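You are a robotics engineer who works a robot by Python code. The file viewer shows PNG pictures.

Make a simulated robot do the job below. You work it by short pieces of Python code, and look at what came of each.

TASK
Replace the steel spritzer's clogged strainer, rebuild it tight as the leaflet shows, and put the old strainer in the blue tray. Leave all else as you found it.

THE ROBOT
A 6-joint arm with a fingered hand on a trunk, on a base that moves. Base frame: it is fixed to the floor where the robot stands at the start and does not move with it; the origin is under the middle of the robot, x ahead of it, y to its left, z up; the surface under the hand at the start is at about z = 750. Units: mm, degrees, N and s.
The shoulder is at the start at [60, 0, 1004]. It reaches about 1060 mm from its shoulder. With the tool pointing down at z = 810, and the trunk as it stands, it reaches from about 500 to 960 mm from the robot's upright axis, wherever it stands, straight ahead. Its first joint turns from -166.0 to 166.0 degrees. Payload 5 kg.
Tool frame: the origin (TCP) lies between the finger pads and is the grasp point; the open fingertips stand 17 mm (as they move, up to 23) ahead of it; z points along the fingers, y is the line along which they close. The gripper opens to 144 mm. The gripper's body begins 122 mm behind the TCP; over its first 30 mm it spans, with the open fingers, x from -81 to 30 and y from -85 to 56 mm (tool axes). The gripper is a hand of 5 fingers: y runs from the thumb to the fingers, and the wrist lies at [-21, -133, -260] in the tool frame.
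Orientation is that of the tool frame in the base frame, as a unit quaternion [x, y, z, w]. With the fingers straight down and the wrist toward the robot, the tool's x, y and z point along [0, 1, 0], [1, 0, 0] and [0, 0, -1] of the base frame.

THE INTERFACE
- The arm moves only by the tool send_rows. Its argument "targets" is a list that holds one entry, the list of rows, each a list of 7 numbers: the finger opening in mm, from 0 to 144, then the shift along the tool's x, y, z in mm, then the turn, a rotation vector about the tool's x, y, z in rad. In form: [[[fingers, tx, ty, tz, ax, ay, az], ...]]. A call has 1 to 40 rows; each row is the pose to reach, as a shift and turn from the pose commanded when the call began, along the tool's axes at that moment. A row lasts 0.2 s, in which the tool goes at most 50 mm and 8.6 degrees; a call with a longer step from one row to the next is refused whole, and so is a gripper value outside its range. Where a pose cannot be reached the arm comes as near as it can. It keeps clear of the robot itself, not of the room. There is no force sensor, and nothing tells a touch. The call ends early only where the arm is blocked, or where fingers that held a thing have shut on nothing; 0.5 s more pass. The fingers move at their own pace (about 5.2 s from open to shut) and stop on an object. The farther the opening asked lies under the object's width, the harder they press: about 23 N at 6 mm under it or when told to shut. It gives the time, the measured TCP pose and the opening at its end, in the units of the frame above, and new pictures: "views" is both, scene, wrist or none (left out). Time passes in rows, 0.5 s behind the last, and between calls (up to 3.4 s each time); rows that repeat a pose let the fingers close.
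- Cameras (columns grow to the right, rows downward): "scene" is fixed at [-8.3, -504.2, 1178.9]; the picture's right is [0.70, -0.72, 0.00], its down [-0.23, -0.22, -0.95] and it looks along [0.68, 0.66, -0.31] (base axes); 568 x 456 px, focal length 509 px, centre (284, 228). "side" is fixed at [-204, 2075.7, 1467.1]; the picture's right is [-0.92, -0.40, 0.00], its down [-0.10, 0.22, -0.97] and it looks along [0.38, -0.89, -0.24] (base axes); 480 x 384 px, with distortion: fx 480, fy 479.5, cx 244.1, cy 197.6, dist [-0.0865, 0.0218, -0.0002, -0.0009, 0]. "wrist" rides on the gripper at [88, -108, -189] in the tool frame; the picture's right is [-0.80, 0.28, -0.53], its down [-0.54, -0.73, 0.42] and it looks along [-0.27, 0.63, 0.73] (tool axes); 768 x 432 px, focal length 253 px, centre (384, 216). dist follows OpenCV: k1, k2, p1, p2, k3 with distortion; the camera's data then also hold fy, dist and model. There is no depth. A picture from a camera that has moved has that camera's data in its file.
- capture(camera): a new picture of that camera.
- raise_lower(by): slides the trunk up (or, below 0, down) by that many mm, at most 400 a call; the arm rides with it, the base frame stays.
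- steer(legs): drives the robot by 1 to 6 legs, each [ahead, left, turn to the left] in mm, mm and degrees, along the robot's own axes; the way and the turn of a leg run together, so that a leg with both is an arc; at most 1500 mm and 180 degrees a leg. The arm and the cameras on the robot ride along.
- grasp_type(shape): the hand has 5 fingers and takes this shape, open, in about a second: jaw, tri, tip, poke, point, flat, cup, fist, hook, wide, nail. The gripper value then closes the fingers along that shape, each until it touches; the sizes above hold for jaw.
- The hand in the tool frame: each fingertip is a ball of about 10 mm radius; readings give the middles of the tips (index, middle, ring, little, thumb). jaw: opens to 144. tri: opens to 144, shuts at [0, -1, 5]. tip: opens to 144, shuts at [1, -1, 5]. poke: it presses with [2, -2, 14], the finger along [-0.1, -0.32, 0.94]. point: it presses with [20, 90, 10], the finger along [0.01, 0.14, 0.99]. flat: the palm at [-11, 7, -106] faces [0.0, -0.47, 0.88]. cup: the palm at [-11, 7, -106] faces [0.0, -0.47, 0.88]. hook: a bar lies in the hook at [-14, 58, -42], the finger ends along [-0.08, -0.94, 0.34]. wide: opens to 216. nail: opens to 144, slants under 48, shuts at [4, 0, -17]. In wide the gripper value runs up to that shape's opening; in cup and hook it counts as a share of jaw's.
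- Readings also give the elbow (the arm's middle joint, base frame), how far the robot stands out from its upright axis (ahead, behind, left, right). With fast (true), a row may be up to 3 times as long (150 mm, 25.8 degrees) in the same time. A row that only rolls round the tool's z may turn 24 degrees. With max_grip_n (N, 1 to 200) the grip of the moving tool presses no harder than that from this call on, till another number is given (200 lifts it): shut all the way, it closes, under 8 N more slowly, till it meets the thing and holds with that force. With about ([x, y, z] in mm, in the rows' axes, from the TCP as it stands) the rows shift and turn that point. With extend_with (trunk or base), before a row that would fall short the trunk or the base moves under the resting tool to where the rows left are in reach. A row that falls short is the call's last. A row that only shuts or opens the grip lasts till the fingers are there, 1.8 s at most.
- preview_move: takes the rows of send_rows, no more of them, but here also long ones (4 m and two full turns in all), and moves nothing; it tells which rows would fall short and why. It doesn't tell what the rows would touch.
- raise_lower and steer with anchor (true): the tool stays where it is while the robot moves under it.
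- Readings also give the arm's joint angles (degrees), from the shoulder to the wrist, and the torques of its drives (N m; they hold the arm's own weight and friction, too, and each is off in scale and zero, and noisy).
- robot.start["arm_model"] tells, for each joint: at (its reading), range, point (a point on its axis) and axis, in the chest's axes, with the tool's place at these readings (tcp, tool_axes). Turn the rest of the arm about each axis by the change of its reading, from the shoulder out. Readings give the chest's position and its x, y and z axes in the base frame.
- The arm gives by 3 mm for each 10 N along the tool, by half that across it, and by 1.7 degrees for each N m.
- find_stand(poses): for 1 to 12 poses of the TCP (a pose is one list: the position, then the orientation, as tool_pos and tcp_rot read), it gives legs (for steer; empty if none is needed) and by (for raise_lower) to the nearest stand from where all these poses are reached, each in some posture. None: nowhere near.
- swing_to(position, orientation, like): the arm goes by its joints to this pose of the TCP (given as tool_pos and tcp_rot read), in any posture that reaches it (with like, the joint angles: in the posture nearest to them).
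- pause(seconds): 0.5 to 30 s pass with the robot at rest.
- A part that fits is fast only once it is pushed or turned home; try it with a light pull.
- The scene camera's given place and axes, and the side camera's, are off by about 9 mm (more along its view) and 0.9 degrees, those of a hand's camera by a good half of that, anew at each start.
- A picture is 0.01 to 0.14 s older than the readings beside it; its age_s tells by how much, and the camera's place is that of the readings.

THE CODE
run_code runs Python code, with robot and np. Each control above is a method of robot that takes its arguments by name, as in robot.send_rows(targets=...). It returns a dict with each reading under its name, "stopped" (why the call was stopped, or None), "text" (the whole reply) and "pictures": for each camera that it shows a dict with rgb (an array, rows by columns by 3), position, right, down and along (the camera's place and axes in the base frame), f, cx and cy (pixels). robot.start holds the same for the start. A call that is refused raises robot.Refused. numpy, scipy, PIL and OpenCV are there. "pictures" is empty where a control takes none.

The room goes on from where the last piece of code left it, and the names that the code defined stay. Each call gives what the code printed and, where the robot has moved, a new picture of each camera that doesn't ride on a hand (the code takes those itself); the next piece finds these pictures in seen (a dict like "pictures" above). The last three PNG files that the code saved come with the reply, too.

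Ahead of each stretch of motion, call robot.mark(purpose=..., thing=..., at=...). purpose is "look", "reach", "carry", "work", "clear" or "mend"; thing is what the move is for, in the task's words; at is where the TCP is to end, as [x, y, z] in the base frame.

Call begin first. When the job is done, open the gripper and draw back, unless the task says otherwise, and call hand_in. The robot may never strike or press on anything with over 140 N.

Request:
begin()

```text
The code runs in /workdir/runs/start0.
clock: 0.0
tool_pos: [533.7, 73.5, 1002.2]
tcp_rot: [0.708, 0.707, 0.0, 0.0]
gripper_width: 143.7
shape: jaw
fingertips: [[9.6, 81.8, 5.1], [-15.8, 82.8, 5.6], [-38.8, 82.8, 0.5], [-61.1, 79.9, -26.2], [0.1, -83.4, 2.7]]
joint angles: [-8.7, -15.7, 0.0, 124.0, -19.6, 41.1, 3.7]
joint torques: [1.44, -11.05, 0.74, -19.79, -0.71, -1.93, 0.16]
elbow: [2.8, -9.3, 1353.6]
trunk travel left (down, up): [-413.0, 177.0]
robot x, y, heading: [-0.8, 5.0, -0.1]
stands out: [641.0, 319.0, 319.0, 319.0]
chest position: [1.0, 0.3, 1003.5]
chest axes: [[1.0, 0.0, -0.0004], [0.0, 1.0, -0.0005], [0.0004, 0.0005, 1.0]]
at 0 s; pictures: scene, side
```

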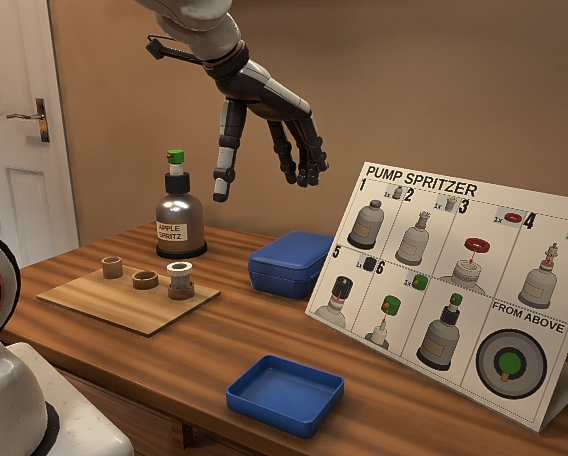

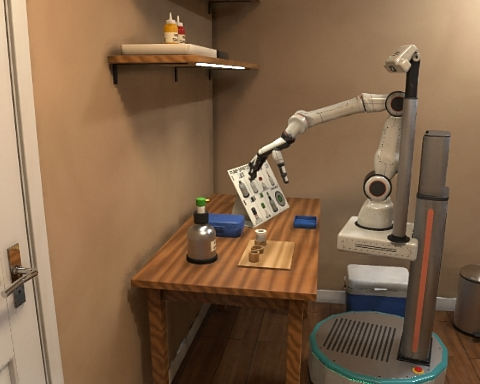

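```python
import numpy as np, cv2
from PIL import Image
print(robot.start.keys())
print(robot.start['arm_model'])
def save(name, rgb, box=None, s=1):
    im=Image.fromarray(rgb)
    if box: im=im.crop(box)
    if s!=1: im=im.resize((int(im.width*s),int(im.height*s)),Image.LANCZOS)
    im.save(name)
w=robot.capture(camera='wrist'); print(w['text'])
sc=robot.capture(camera='scene')
P=w['pictures']['wrist']; print({k:v for k,v in P.items() if k!='rgb'})
save('w.png',P['rgb'],s=2)
S=sc['pictures']['scene']
save('leaf.png',S['rgb'],(300,150,568,440),4)
save('obj.png',S['rgb'],(30,135,260,345),5)
```

```text
dict_keys(['stopped', 'text', 'clock', 'tool_pos', 'tcp_rot', 'gripper_width', 'shape', 'fingertips', 'joint angles', 'joint torques', 'elbow', 'trunk travel left (down, up)', 'robot x, y, heading', 'stands out', 'chest position', 'chest axes', 'pictures', 'arm_model'])
{'at': [-8.65, -15.7, 0.0, 123.98, -19.62, 41.07, 3.68], 'range': [[-164.0, 164.0], [-84.0, 118.0], [0.0, 0.0], [2.0, 147.0], [-164.0, 164.0], [-164.0, 164.0], [-172.0, 172.0]], 'point': [[59.7, -0.4, -171.4], [59.6, -0.5, 0.3], [31.2, -4.9, 102.4], [2.1, -9.5, 351.4], [137.5, 11.1, 347.4], [399.4, 51.1, 260.1], [441.5, 51.1, 204.2]], 'axis': [[0.0004, 0.0005, -1.0], [-0.1505, 0.9886, 0.0005], [0.0, 0.0, 0.0], [-0.1505, 0.9886, 0.0005], [0.9389, 0.143, -0.3131], [0.2569, 0.8644, -0.4323], [0.6022, 0.0004, -0.7983]], 'slides': [False, False, False, False, False, False, False], 'tcp': [532.8, 72.5, 0.0], 'tool_axes': [[0.0, 1.0, 0.0005], [1.0, 0.0, 0.0005], [0.0005, 0.0005, -1.0]]}
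taken
{'position': array([ 426.3,  159.4, 1191.4]), 'right': array([ 0.2844, -0.7959,  0.5343]), 'down': array([-0.7269, -0.5425, -0.4211]), 'along': array([ 0.6251, -0.2686, -0.7329]), 'f': 253.3, 'cx': 384.0, 'cy': 216.0, 'age_s': 0.018}
at 0 s; pictures: w.png, leaf.png, obj.png
```

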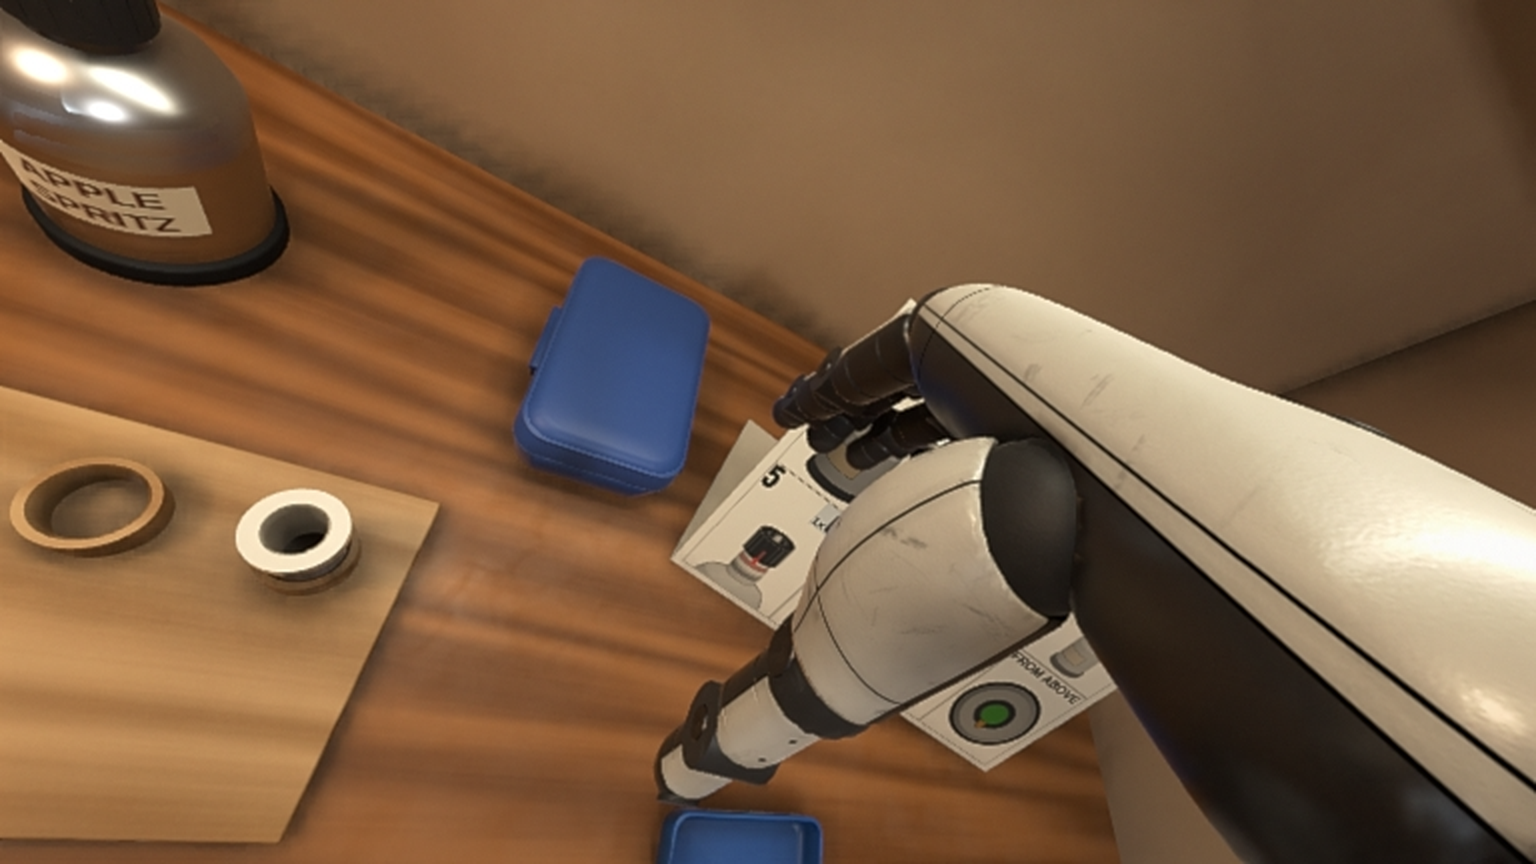

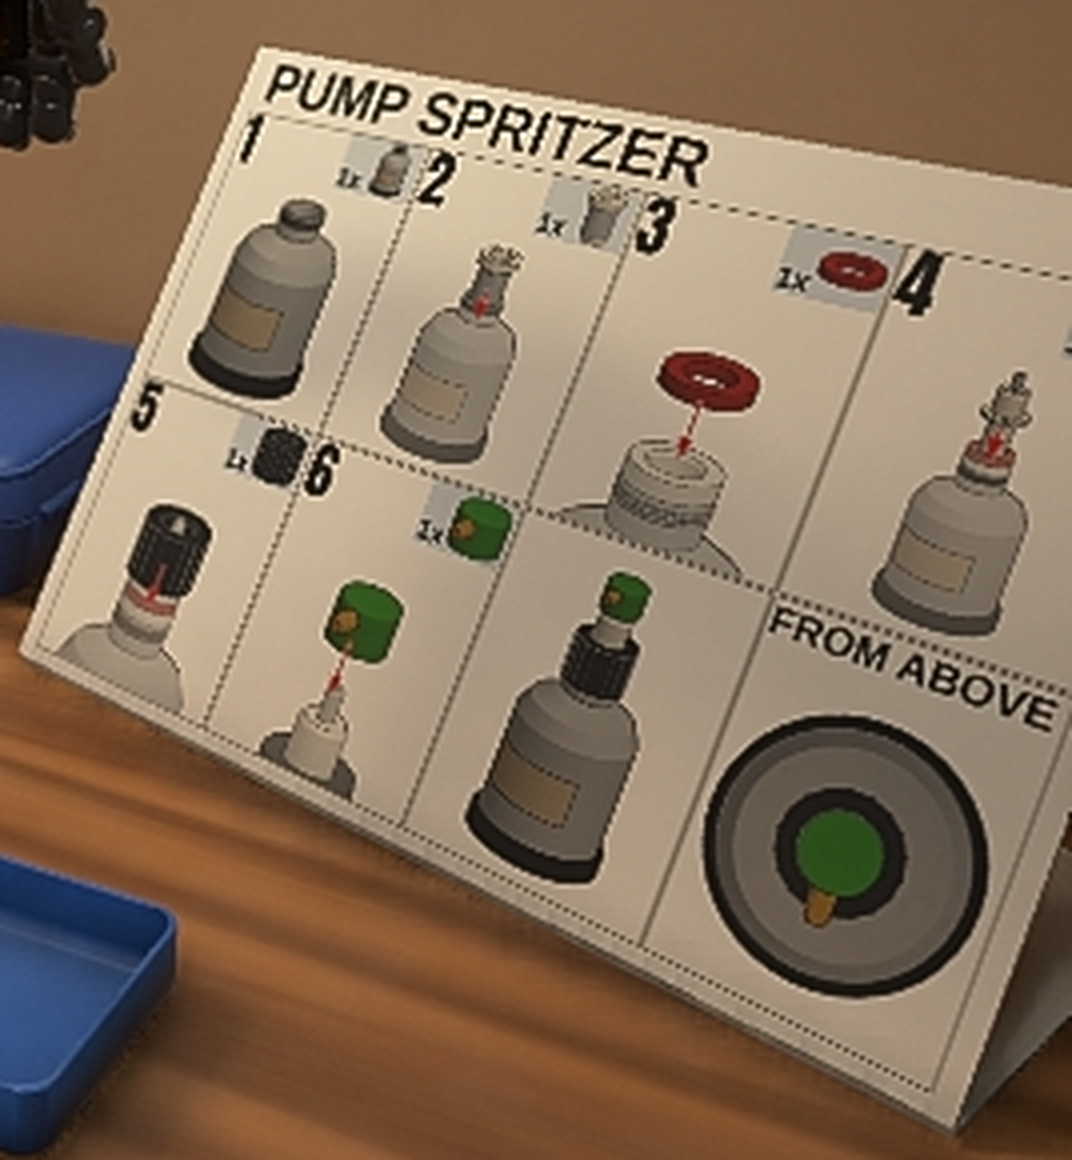

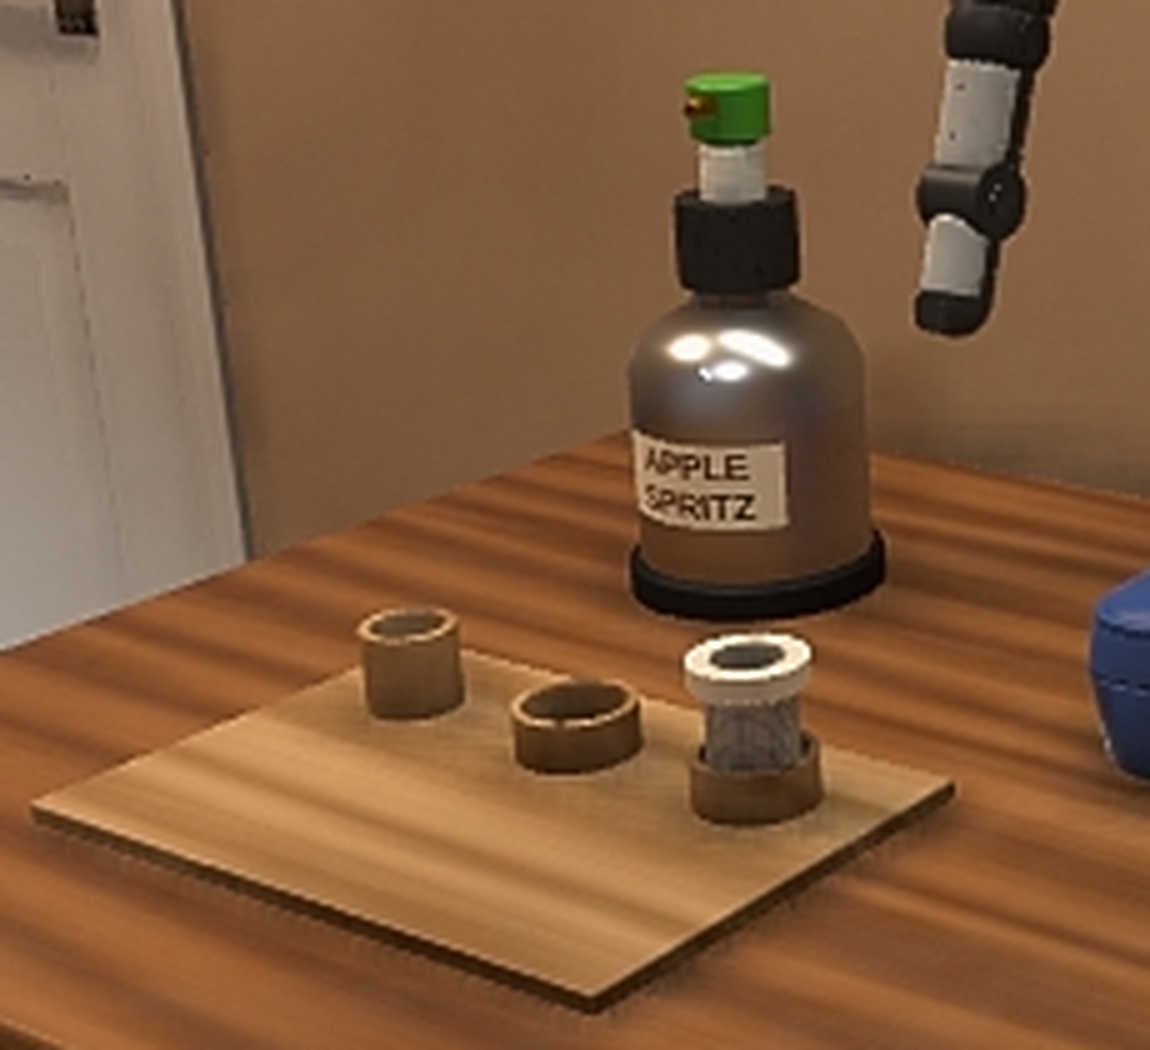

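```python
def cap(cam,n=8):
    acc=[]
    for i in range(n):
        r=robot.capture(camera=cam); p=r['pictures'][cam]; acc.append(p['rgb'].astype(float))
    p=dict(p); p['rgb']=np.clip(np.mean(acc,0),0,255).round().astype(np.uint8)
    return p
S0=cap('scene',12); D0=cap('side',12); W0=cap('wrist',8)
for p in (S0,D0): print({k:v for k,v in p.items() if k!='rgb'})
print(robot.capture(camera='scene').keys())
save('leaf.png',S0['rgb'],(300,150,568,440),4)
save('obj.png',S0['rgb'],(130,140,230,310),7)
save('side.png',D0['rgb'],(170,150,330,290),7)
```

```text
{'position': array([  -8.3, -504.2, 1178.9]), 'right': array([ 0.6958, -0.7183,  0.    ]), 'down': array([-0.2253, -0.2182, -0.9495]), 'along': array([ 0.682 ,  0.6607, -0.3136]), 'f': 509.3, 'cx': 284.0, 'cy': 228.0, 'age_s': 0.041}
{'position': array([-204. , 2075.7, 1467.1]), 'right': array([-0.9186, -0.3951,  0.    ]), 'down': array([-0.0954,  0.2218, -0.9704]), 'along': array([ 0.3834, -0.8915, -0.2414]), 'f': 480.0, 'cx': 244.1, 'cy': 197.6, 'fy': 479.5, 'dist': array([-0.0865,  0.0218, -0.0002, -0.0009,  0.    ]), 'model': 'radial', 'age_s': 0.048}
dict_keys(['stopped', 'text', 'taken', 'pictures'])
at 0 s; pictures: leaf.png, obj.png, side.png
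```

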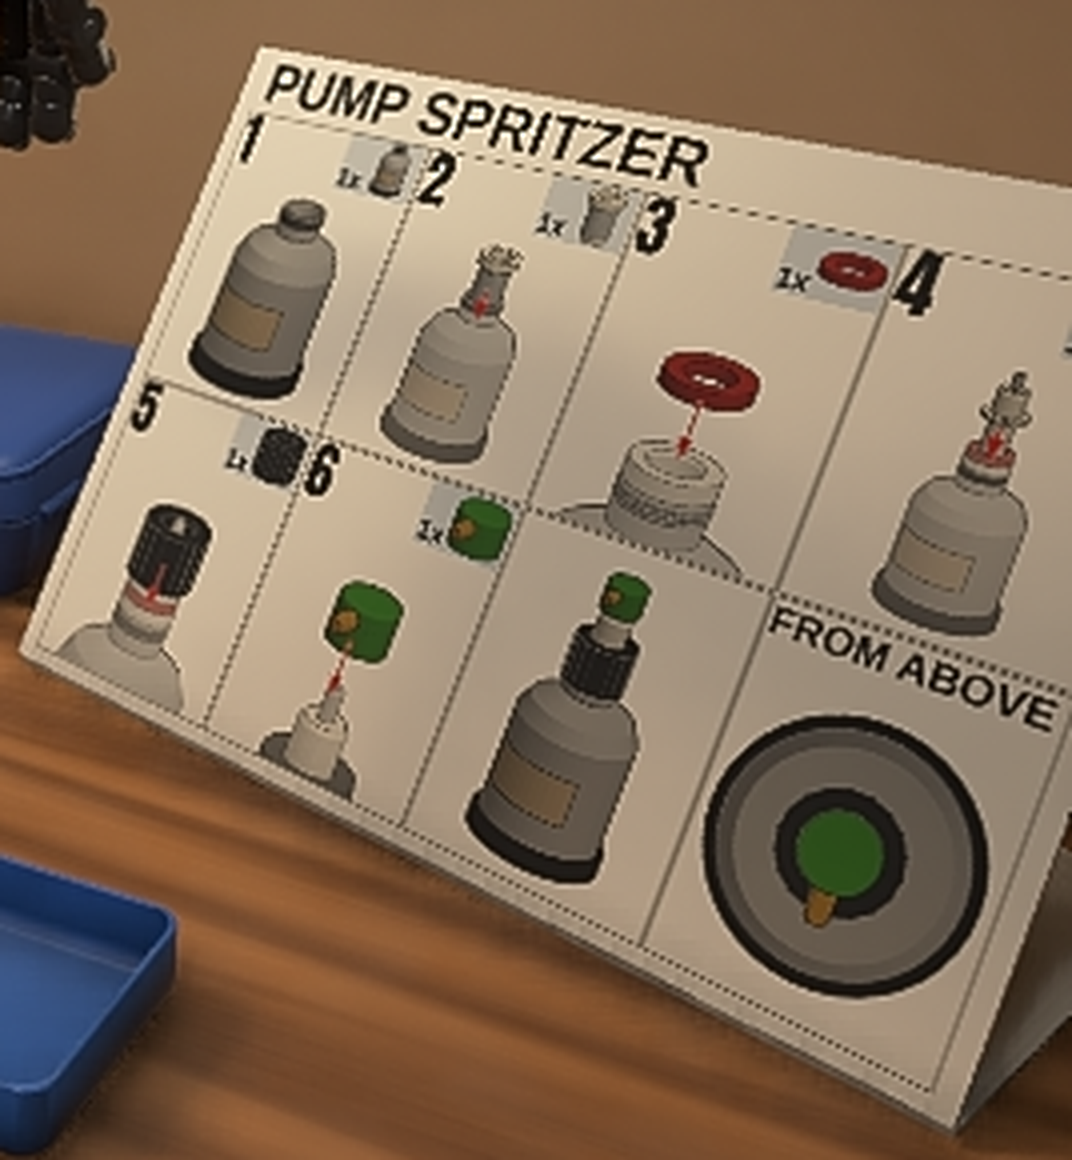

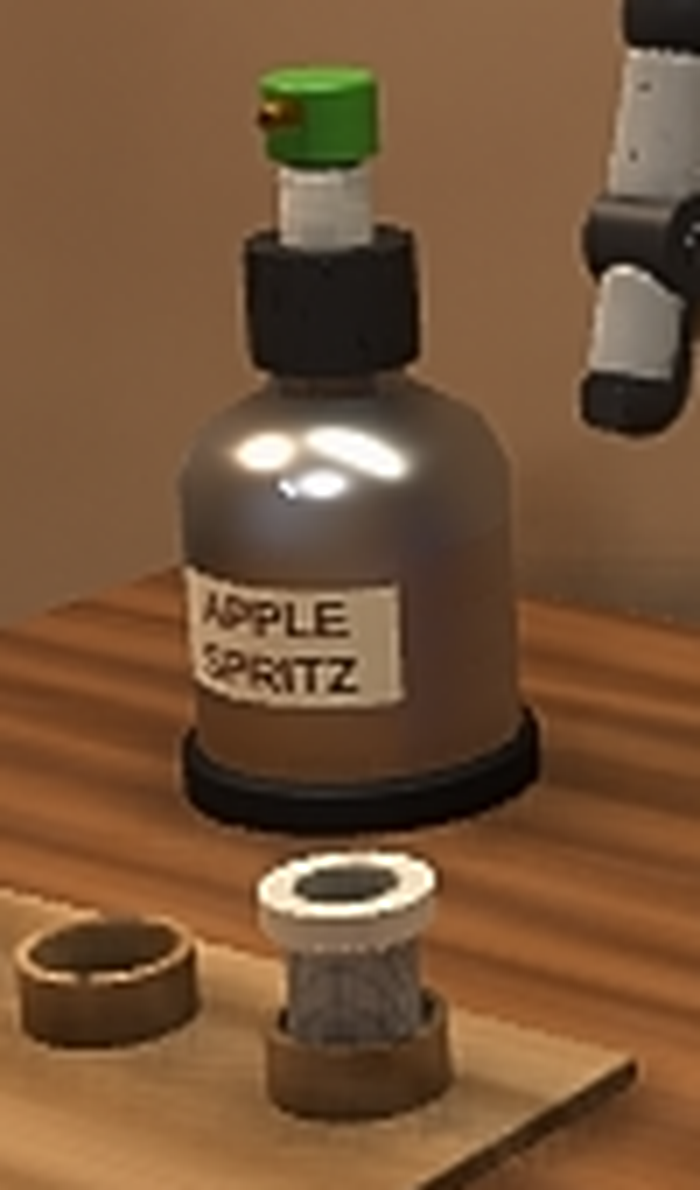

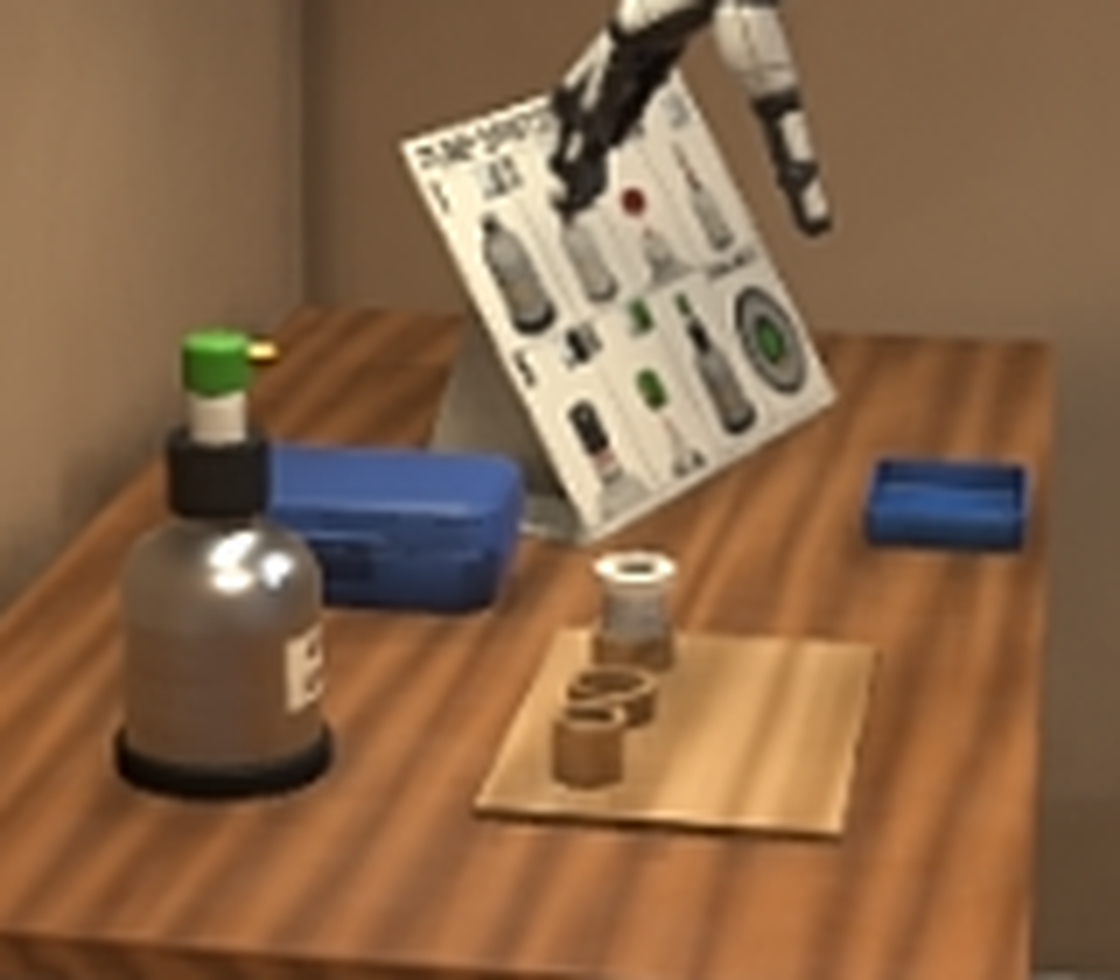

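```python
from scipy.spatial.transform import Rotation as Rot, Slerp
from scipy.optimize import least_squares
np.set_printoptions(precision=2,suppress=True,linewidth=160)
def Rm(c): return np.array([c['right'],c['down'],c['along']])
def proj(c,X):
    X=np.atleast_2d(np.array(X,float)); q=(X-c['position'])@Rm(c).T
    x=q[:,0]/q[:,2]; y=q[:,1]/q[:,2]
    if 'dist' in c:
        k1,k2,p1,p2,k3=c['dist']; r2=x*x+y*y; d=1+k1*r2+k2*r2**2+k3*r2**3
        x,y=x*d+2*p1*x*y+p2*(r2+2*x*x), y*d+p1*(r2+2*y*y)+2*p2*x*y
    return np.c_[c['f']*x+c['cx'],c.get('fy',c['f'])*y+c['cy']]
def ray(c,uv):
    x=(uv[0]-c['cx'])/c['f']; y=(uv[1]-c['cy'])/c.get('fy',c['f'])
    if 'dist' in c:
        x,y=cv2.undistortPoints(np.array([[[x,y]]],float),np.eye(3),np.array(c['dist']))[0,0]
    d=Rm(c).T@np.array([x,y,1]); return d/np.linalg.norm(d)
def onz(c,uv,z):
    d=ray(c,uv); return c['position']+d*(z-c['position'][2])/d[2]
def tri(obs):
    A=np.zeros((3,3));b=np.zeros(3)
    for c,uv in obs:
        d=ray(c,uv);M=np.eye(3)-np.outer(d,d);A+=M;b+=M@c['position']
    X=np.linalg.solve(A,b)
    f=lambda X:np.concatenate([proj(c,X)[0]-uv for c,uv in obs])
    r=least_squares(f,X); return r.x,r.fun
pts={
'bR':[(S0,(221,291.6)),(D0,(250.3,240)),(W0,(219.5,251.5))],
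'bF':[(S0,(148.4,334.6)),(D0,(295.3,242.6)),(W0,(139.5,421))],
'bL':[(S0,(36.4,296)),(D0,(290,268.3))],
'str':[(S0,(130+347/7,140+884/7)),(D0,(170+635/7,150+567/7)),(W0,(147,265.5))],
'head':[(S0,(130+317/7,140+80/7)),(D0,(170+216/7,150+340/7))],
'leafBL':[(S0,(300+20/4,150+652/4)),(D0,(170+587/7,150+540/7)),(W0,(335.5,279))],
'leafBR':[(S0,(300+957/4,150+1125/4)),(D0,(170+836/7,150+399/7)),(W0,(493,385))],
'leafTL':[(S0,(300+260/4,150+46/4)),(D0,(170+401/7,150+146/7)),(W0,(455,149.5))],
}
for k,o in pts.items(): print(k,*tri(o))
save('a.png',S0['rgb'],(30,245,230,345),7)
save('b.png',W0['rgb'],(0,190,240,432),5)
save('c.png',D0['rgb'],(225,205,325,280),12)
```

```text
bR [558.63 223.65 750.23] [-2.24 -2.36  0.86  5.61  2.13  0.15]
bF [361.97 174.34 755.02] [-4.75 -2.15  1.95  4.42  2.46 -0.58]
bL [296.48 441.06 756.6 ] [ 1.13 -1.46  3.    2.59]
str [490.02 264.48 813.16] [-4.27 -2.69  1.75  5.76  2.31 -0.43]
head [655.94 481.06 988.24] [ 1.26 -3.78  2.15  6.46]
leafBL [609.47  40.38 749.86] [ 0.51 -1.92  2.11  5.25  0.49  0.24]
leafBR [ 567.82 -374.26  757.48] [ 1.12 -1.51  1.5   3.53 -1.59  1.16]
leafTL [ 760.14   29.47 1011.25] [ 1.95 -4.97  0.73  5.21 -2.14  1.54]
at 0 s; pictures: a.png, b.png, c.png
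```

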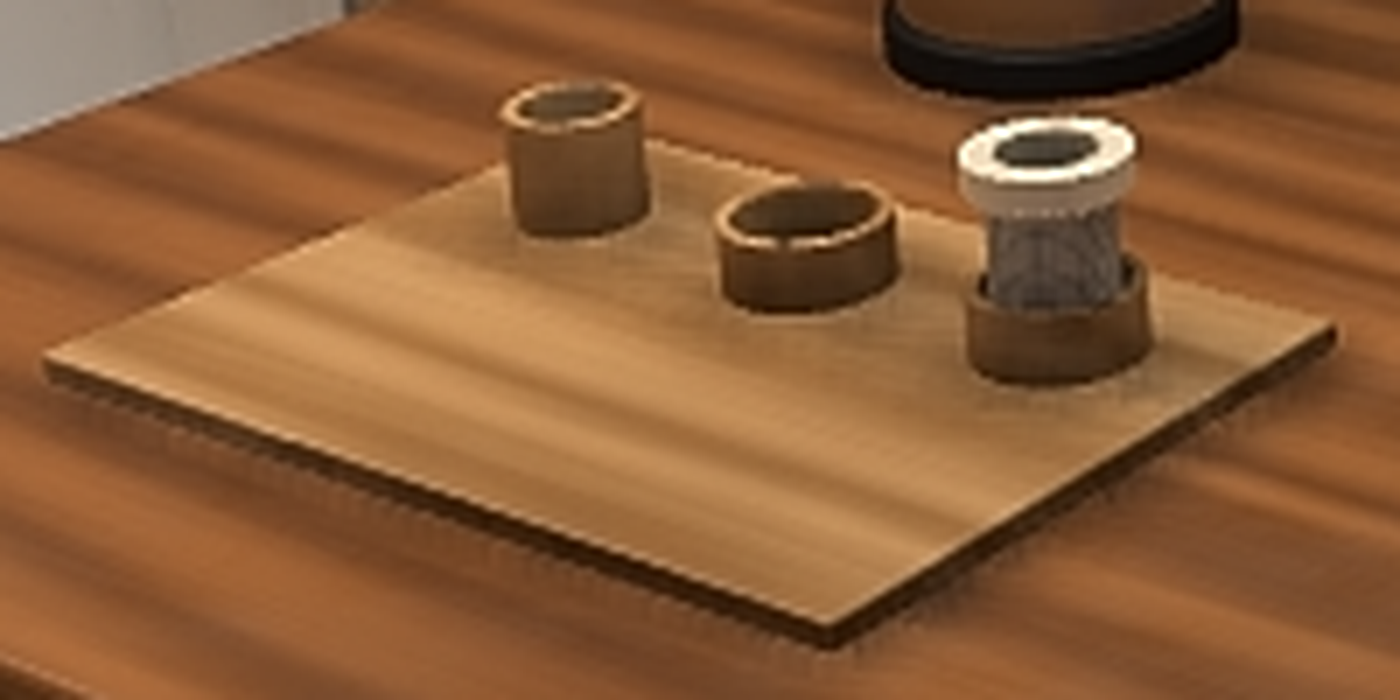

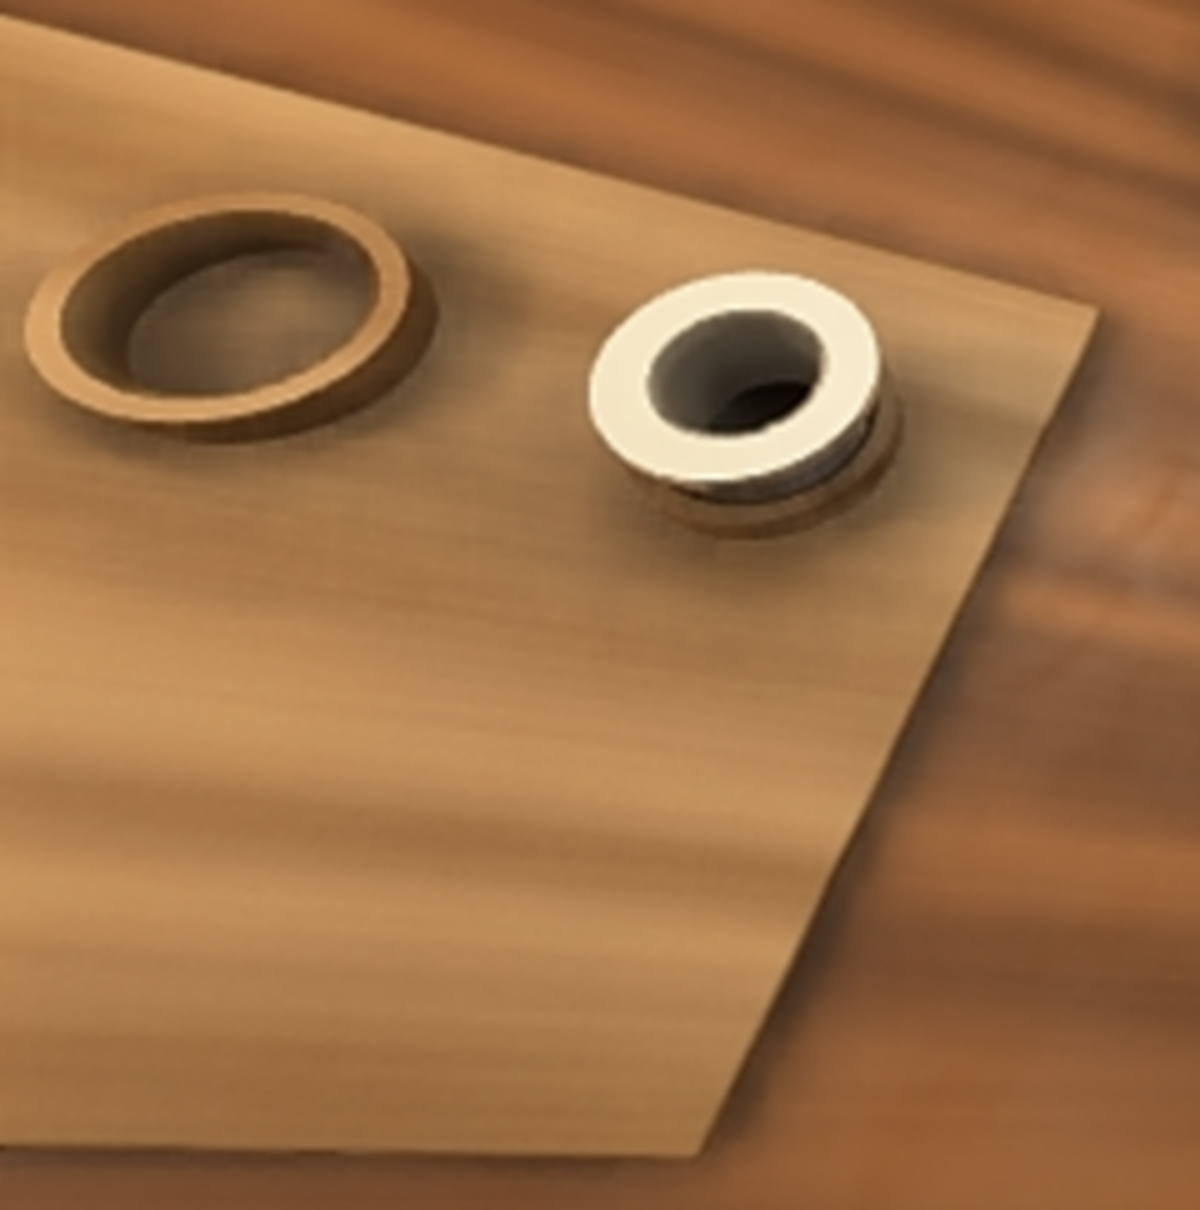

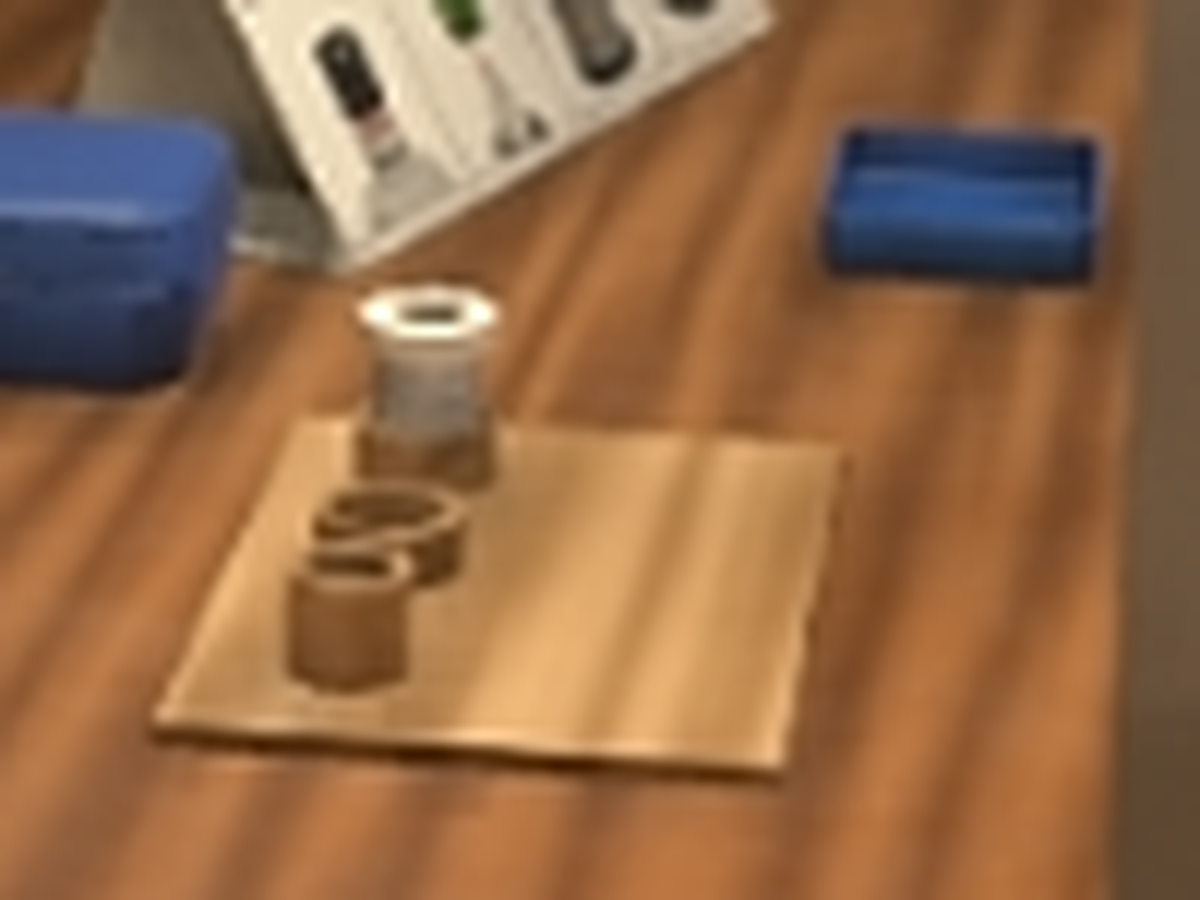

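```python
AM=robot.start['arm_model']
def Rdown(psi,tilt=0):
    p=np.radians(psi); y=np.array([np.cos(p),np.sin(p),0]); z=np.array([0,0,-1.]); x=np.cross(y,z)
    R=np.c_[x,y,z]
    return R@Rot.from_euler('x',tilt,degrees=True).as_matrix()
def quat(R): return list(map(float,Rot.from_matrix(R).as_quat()))
def fk(q,chest=np.array([1,0.3,1003.5]),full=False):
    R=np.eye(3);t=np.zeros(3);P=[]
    for i in range(7):
        a=np.array(AM['axis'][i]);p=np.array(AM['point'][i]);P.append(R@p+t+chest)
        if np.linalg.norm(a)<.5: continue
        Ri=Rot.from_rotvec(a/np.linalg.norm(a)*np.radians(q[i]-AM['at'][i])).as_matrix()
        t=t+R@(p-Ri@p);R=R@Ri
    out=(R@np.array(AM['tcp'])+t+chest,R@np.array(AM['tool_axes']).T)
    return out+(np.array(P),) if full else out
IDX=[0,1,3,4,5,6]
def ik(p,R,q0=None,cz=1003.5):
    q0=np.array(AM['at'] if q0 is None else q0,float);ch=np.array([1,.3,cz])
    def f(v):
        q=np.zeros(7);q[IDX]=v;a,B=fk(q,ch);return np.r_[a-p,300*Rot.from_matrix(B@R.T).as_rotvec()]
    rg=np.array(AM['range'])[IDX]
    r=least_squares(f,np.clip(q0[IDX],rg[:,0]+.01,rg[:,1]-.01),bounds=(rg[:,0],rg[:,1]));q=np.zeros(7);q[IDX]=r.x
    return q,np.linalg.norm(r.fun)
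save('a.png',S0['rgb'],(215,340,355,450),8)
for uv in [(226,391),(267,353),(346,378),(309,427)]: print('tray',onz(S0,uv,780))
print('tall',onz(S0,(30+570/7,245+105/7),790),'short',onz(S0,(30+805/7,245+214/7),775))
for cz in (1003.5,1100,1170):
  print('cz',cz)
  for nm,p,ps in [('collar',(656,481,915),(-60,-40,-20,0,40,80,100,120,140)),('hi',(656,481,1060),(0,40,80,100)),('new',(490,264,805),(0,40,80)),('board',(400,380,765),(40,80,110)),('tray',(370,-125,815),(-90,-60,-20,20,60))]:
    for psi in ps:
        q,e=ik(np.array(p),Rdown(psi),cz=cz);print(nm,psi,q.round(0),round(e,1))
```

```text
tray [334.51 -69.65 780.  ]
tray [432.08 -43.65 780.  ]
tray [ 462.61 -161.95  780.  ]
tray [ 357.69 -189.45  780.  ]
tall [441.89 423.49 790.  ] short [464.64 335.51 775.  ]
cz 1003.5
collar -60 [-49.  71.   0.  12. -85. 132.  53.] 20.2
collar -40 [-49.  57.   0.  37. -70. 104.  59.] 0.0
collar -20 [-48.  45.   0.  58. -60.  79.  57.] 0.0
collar 0 [-45.  38.   0.  69. -49.  58.  46.] 0.0
collar 40 [-37.  35.   0.  75.  -7.  39. -16.] 0.0
collar 80 [-30.  45.   0.  58.  15.  66. -81.] 0.0
collar 100 [ -29.   57.    0.   36.    9.   90. -104.] 0.0
collar 120 [ -29.   71.    0.   12.   -1.  115. -125.] 20.6
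collar 140 [ -30.   71.    0.   12.   -8.  126. -148.] 52.8
hi 0 [-45.  37.   0.  51. -50.  79.  27.] 0.0
hi 40 [-37.  32.   0.  58. -14.  62. -21.] 0.0
hi 80 [-30.  48.   0.  32.   2.  90. -78.] 0.0
hi 100 [ -29.   60.    0.   12.   -1.  111. -101.] 20.6
new 0 [-39.   7.   0. 132. -73.  29.  90.] 0.0
new 40 [-25.   7.   0. 133.  59.  11. -76.] 0.0
new 80 [ -17.   16.    0.  120.   44.   47. -119.] 0.0
board 40 [-48.  12.   0. 134.  65.  -6. -55.] 0.0
board 80 [ -36.   17.    0.  126.   65.   30. -116.] 0.0
board 110 [ -33.   25.    0.  114.   40.   54. -132.] 0.0
tray -90 [ -2.  -8.   0. 147. -65.  63. 109.] 0.0
tray -60 [  5. -11.   0. 147. -63.  46.  82.] 43.5
tray -20 [ 29. -14.   0. 147.  13.  22. -31.] 58.8
tray 20 [  45.   -9.    0.  147.   44.   48. -121.] 12.8
tray 60 [  44.    3.    0.  135.   23.   71. -151.] 0.0
cz 1100
collar -60 [-49.  78.   0.  12. -79. 125.  62.] 9.1
collar -40 [-49.  59.   0.  46. -66.  92.  71.] 0.0
collar -20 [-48.  49.   0.  64. -60.  68.  68.] 0.0
collar 0 [-45.  43.   0.  75. -53.  48.  58.] 0.0
collar 40 [-37.  40.   0.  80.  -2.  27. -14.] 0.0
collar 80 [-30.  49.   0.  64.  23.  56. -86.] 0.0
collar 100 [ -29.   60.    0.   46.   16.   79. -107.] 0.0
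collar 120 [ -29.   78.    0.   12.    2.  109. -126.] 9.6
collar 140 [ -30.   78.    0.   12.   -5.  119. -148.] 41.7
hi 0 [-45.  37.   0.  65. -49.  64.  40.] 0.0
hi 40 [-37.  33.   0.  70.  -9.  46. -17.] 0.0
hi 80 [-30.  44.   0.  52.  11.  73. -80.] 0.0
hi 100 [ -29.   60.    0.   25.    4.  100. -102.] 0.0
new 0 [ -39.   21.    0.  132. -106.   26.  127.] 0.0
new 40 [-25.  21.   0. 133. -37. -15.  32.] 0.0
new 80 [ -17.   28.    0.  121.   61.   40. -135.] 0.0
board 40 [-48.  27.   0. 133.  21. -20.  -4.] 0.0
board 80 [ -36.   31.    0.  125.   92.   29. -146.] 0.0
board 110 [ -33.   37.    0.  113.   52.   47. -144.] 0.0
tray -90 [ -2.  11.   0. 147. -75.  50. 132.] 5.5
tray -60 [  4.  10.   0. 147. -86.  37. 118.] 51.8
tray -20 [ 30.   8.   0. 147. -68.  -9.  63.] 69.6
tray 20 [  45.   11.    0.  147.   69.   40. -148.] 18.7
tray 60 [  44.   18.    0.  136.   35.   58. -161.] 0.0
cz 1170
collar -60 [-49.  83.   0.  12. -75. 119.  68.] 6.5
collar -40 [-49.  64.   0.  48. -64.  86.  78.] 0.0
collar -20 [-48.  54.   0.  65. -61.  63.  75.] 0.0
collar 0 [-45.  49.   0.  76. -56.  42.  67.] 0.0
collar 40 [-37.  46.   0.  81.   2.  19. -14.] 0.0
collar 80 [-30.  55.   0.  65.  29.  50. -90.] 0.0
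collar 100 [ -29.   64.    0.   48.   20.   72. -109.] 0.0
collar 120 [ -29.   83.    0.   12.    5.  103. -126.] 7.0
collar 140 [ -30.   83.    0.   12.   -3.  114. -147.] 38.9
hi 0 [-45.  39.   0.  71. -50.  56.  49.] 0.0
hi 40 [-37.  36.   0.  76.  -6.  36. -15.] 0.0
hi 80 [-30.  46.   0.  59.  17.  64. -82.] 0.0
hi 100 [ -29.   57.    0.   39.   11.   87. -104.] 0.0
new 0 [ -39.   33.    0.  130. -126.   30.  147.] 0.0
new 40 [-25.  33.   0. 131. -18. -25.  18.] 0.0
new 80 [ -17.   38.    0.  119.   73.   38. -149.] 0.0
board 40 [-48.  39.   0. 129.  19. -30.   4.] 0.0
board 80 [-36.  42.   0. 122. -57. -32.  33.] 0.0
board 110 [ -33.   46.    0.  110.   60.   44. -153.] 0.0
tray -90 [ -2.  25.   0. 146. -88.  44. 154.] 0.0
tray -60 [   4.   26.    0.  147. -116.   38.  151.] 41.1
tray -20 [ 31.  25.   0. 147. -13. -27.  16.] 59.9
tray 20 [  45.   24.    0.  147.   90.   39. -172.] 10.5
tray 60 [  44.   30.    0.  134.   45.   51. -170.] 0.0
at 0 s; pictures: a.png
```

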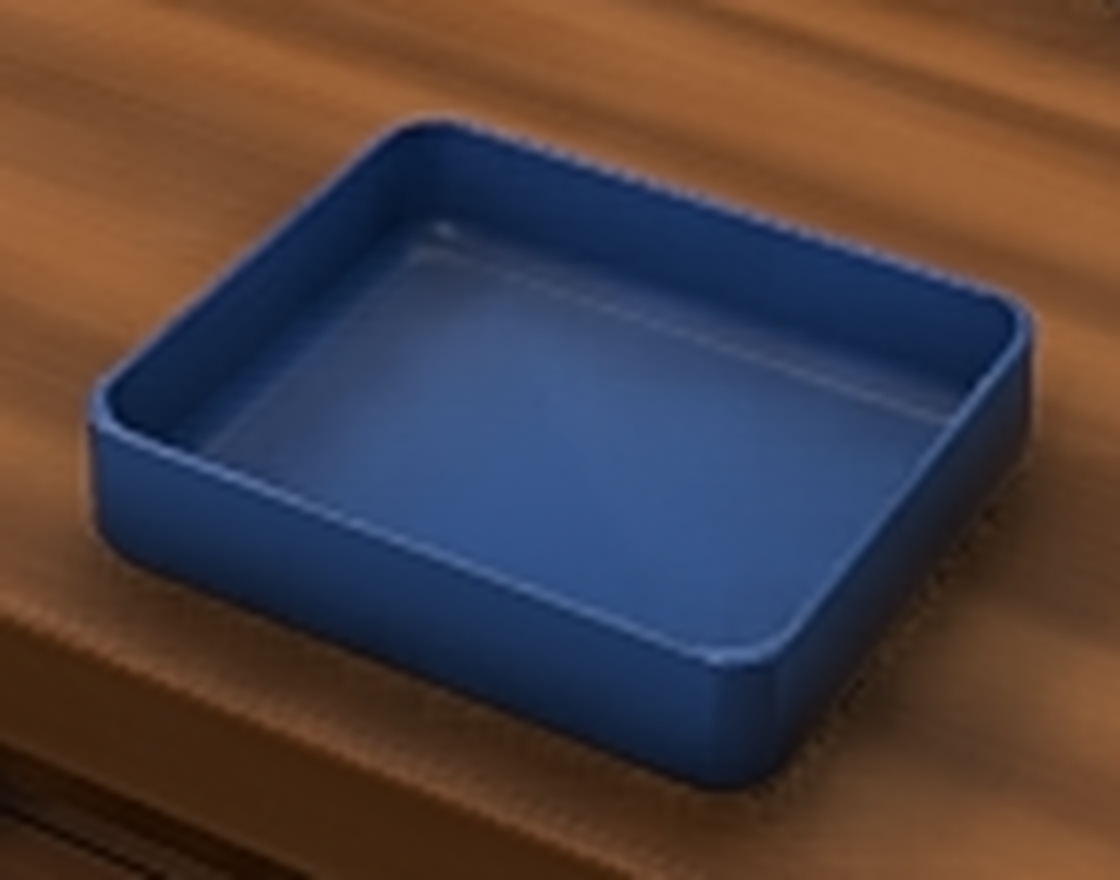

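```python
CMD={'p':np.array(robot.start['tool_pos'],float),'R':Rdown(0),'psi':0.,'g':144.}
LOG=[];LAST=robot.start
def brief(r):
    global LAST; LAST=r; LOG.append((dict(CMD),{k:v for k,v in r.items() if k!='pictures'}))
    R=Rot.from_quat(r['tcp_rot']).as_matrix()
    print('t',r['clock'],'stop',r['stopped'],'pos',r['tool_pos'],'err',np.array(r['tool_pos'])-CMD['p'],'rerr',np.degrees(Rot.from_matrix(R@CMD['R'].T).as_rotvec()),'g',r['gripper_width'])
    print('  tips',r['fingertips']);print('  q',r['joint angles'],'tq',r['joint torques'],'chest',r['chest position'])
    if r['stopped']: print(r['text'])
def rows_of(states):
    rows=[]
    for s in states:
        R=Rdown(s[3]); 
        rows.append([float(np.clip(s[4],0,144)),*map(float,CMD['R'].T@(np.array(s[:3])-CMD['p'])),*map(float,Rot.from_matrix(CMD['R'].T@R).as_rotvec())])
    return rows
def cur(): return np.r_[CMD['p'],CMD['psi'],CMD['g']]
def send(states,**kw):
    states=[np.array(s,float) for s in states]
    assert len(states)<=40,len(states)
    r=robot.send_rows(targets=[rows_of(states)],**kw)
    s=states[-1];CMD.update(p=s[:3].copy(),psi=s[3],R=Rdown(s[3]),g=s[4]);brief(r);return r
def preview(states):
    r=robot.preview_move(targets=[rows_of(states)]);print(r['text']);return r
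def path(wps,start=None,sm=0.5,w=32):
    # wps: (x,y,z,psi,g,speed mm/s); linear in time, then smoothed over sm seconds -> rounded corners, soft ends
    S=[cur() if start is None else np.array(start,float)];T=[0]
    for q in wps:
        s=np.array(q[:5],float);T.append(T[-1]+max(np.linalg.norm(s[:3]-S[-1][:3])/q[5],abs(s[3]-S[-1][3])/w,0.05));S.append(s)
    S=np.array(S);n=int(np.ceil((T[-1]+sm)/0.2));T=np.array(T)*(n*0.2-sm)/T[-1]
    out=[]
    for k in range(1,n+1):
        tt=np.linspace(k*0.2-sm,k*0.2,21);out.append([np.interp(tt,T,S[:,j]).mean() for j in range(5)])
    return np.array(out)
WP={}
def wcap(name,n=4):
    p=cap('wrist',n);p['tp']=np.array(LAST['tool_pos']);p['tR']=Rot.from_quat(LAST['tcp_rot']).as_matrix();p['cp']=CMD['p'].copy();p['cR']=CMD['R'].copy();p['tips']=np.array(LAST['fingertips']);WP[name]=p;return p
W0=wcap('0',6)
pp=path([(590,290,1050,45,110,200)])
preview(pp)
robot.mark(purpose='reach',thing="spritzer's green head",at=[656,481,980])
r=robot.grasp_type(shape='tri');brief(r)
send(pp)
W1=wcap('1');save('w.png',W1['rgb'],s=2)
S1=cap('scene',4);D1=cap('side',4)
```

```text
every row is in reach
fingertips at the last pose, as now bent (base frame): [[640.0, 353.0, 1046.0], [659.0, 336.0, 1045.0], [676.0, 321.0, 1051.0], [689.0, 303.0, 1077.0], [531.0, 231.0, 1048.0]]
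t 0.9 stop None pos [533.7, 73.7, 1002.4] err [0.  0.2 0.2] rerr [-0.08 -0.08 -0.16] g 143.9
  tips [[12.9, 80.7, 4.6], [-12.7, 82.3, 5.7], [-36.7, -10.0, -74.6], [-52.0, -13.3, -79.9], [0.1, -83.4, 2.7]]
  q [-8.8, -15.7, 0.0, 123.9, -19.9, 41.1, 3.9] tq [0.79, -10.68, 0.49, -19.52, -0.54, -1.98, 0.01] chest [1.0, 0.3, 1003.5]
t 4.0 stop None pos [589.9, 288.7, 1051.8] err [-0.1 -1.3  1.8] rerr [0.   0.   0.08] g 111.4
  tips [[11.6, 65.0, 5.8], [-12.9, 65.2, 6.1], [-34.7, -10.0, -79.4], [-51.9, -12.0, -89.2], [0.0, -65.8, 5.2]]
  q [-21.7, 5.6, 0.0, 95.1, 5.0, 53.9, -46.9] tq [1.59, -16.44, 0.23, -19.11, 1.01, -1.2, 0.13] chest [1.4, 0.8, 1003.5]
at 4 s; pictures: scene, side, w.png
```

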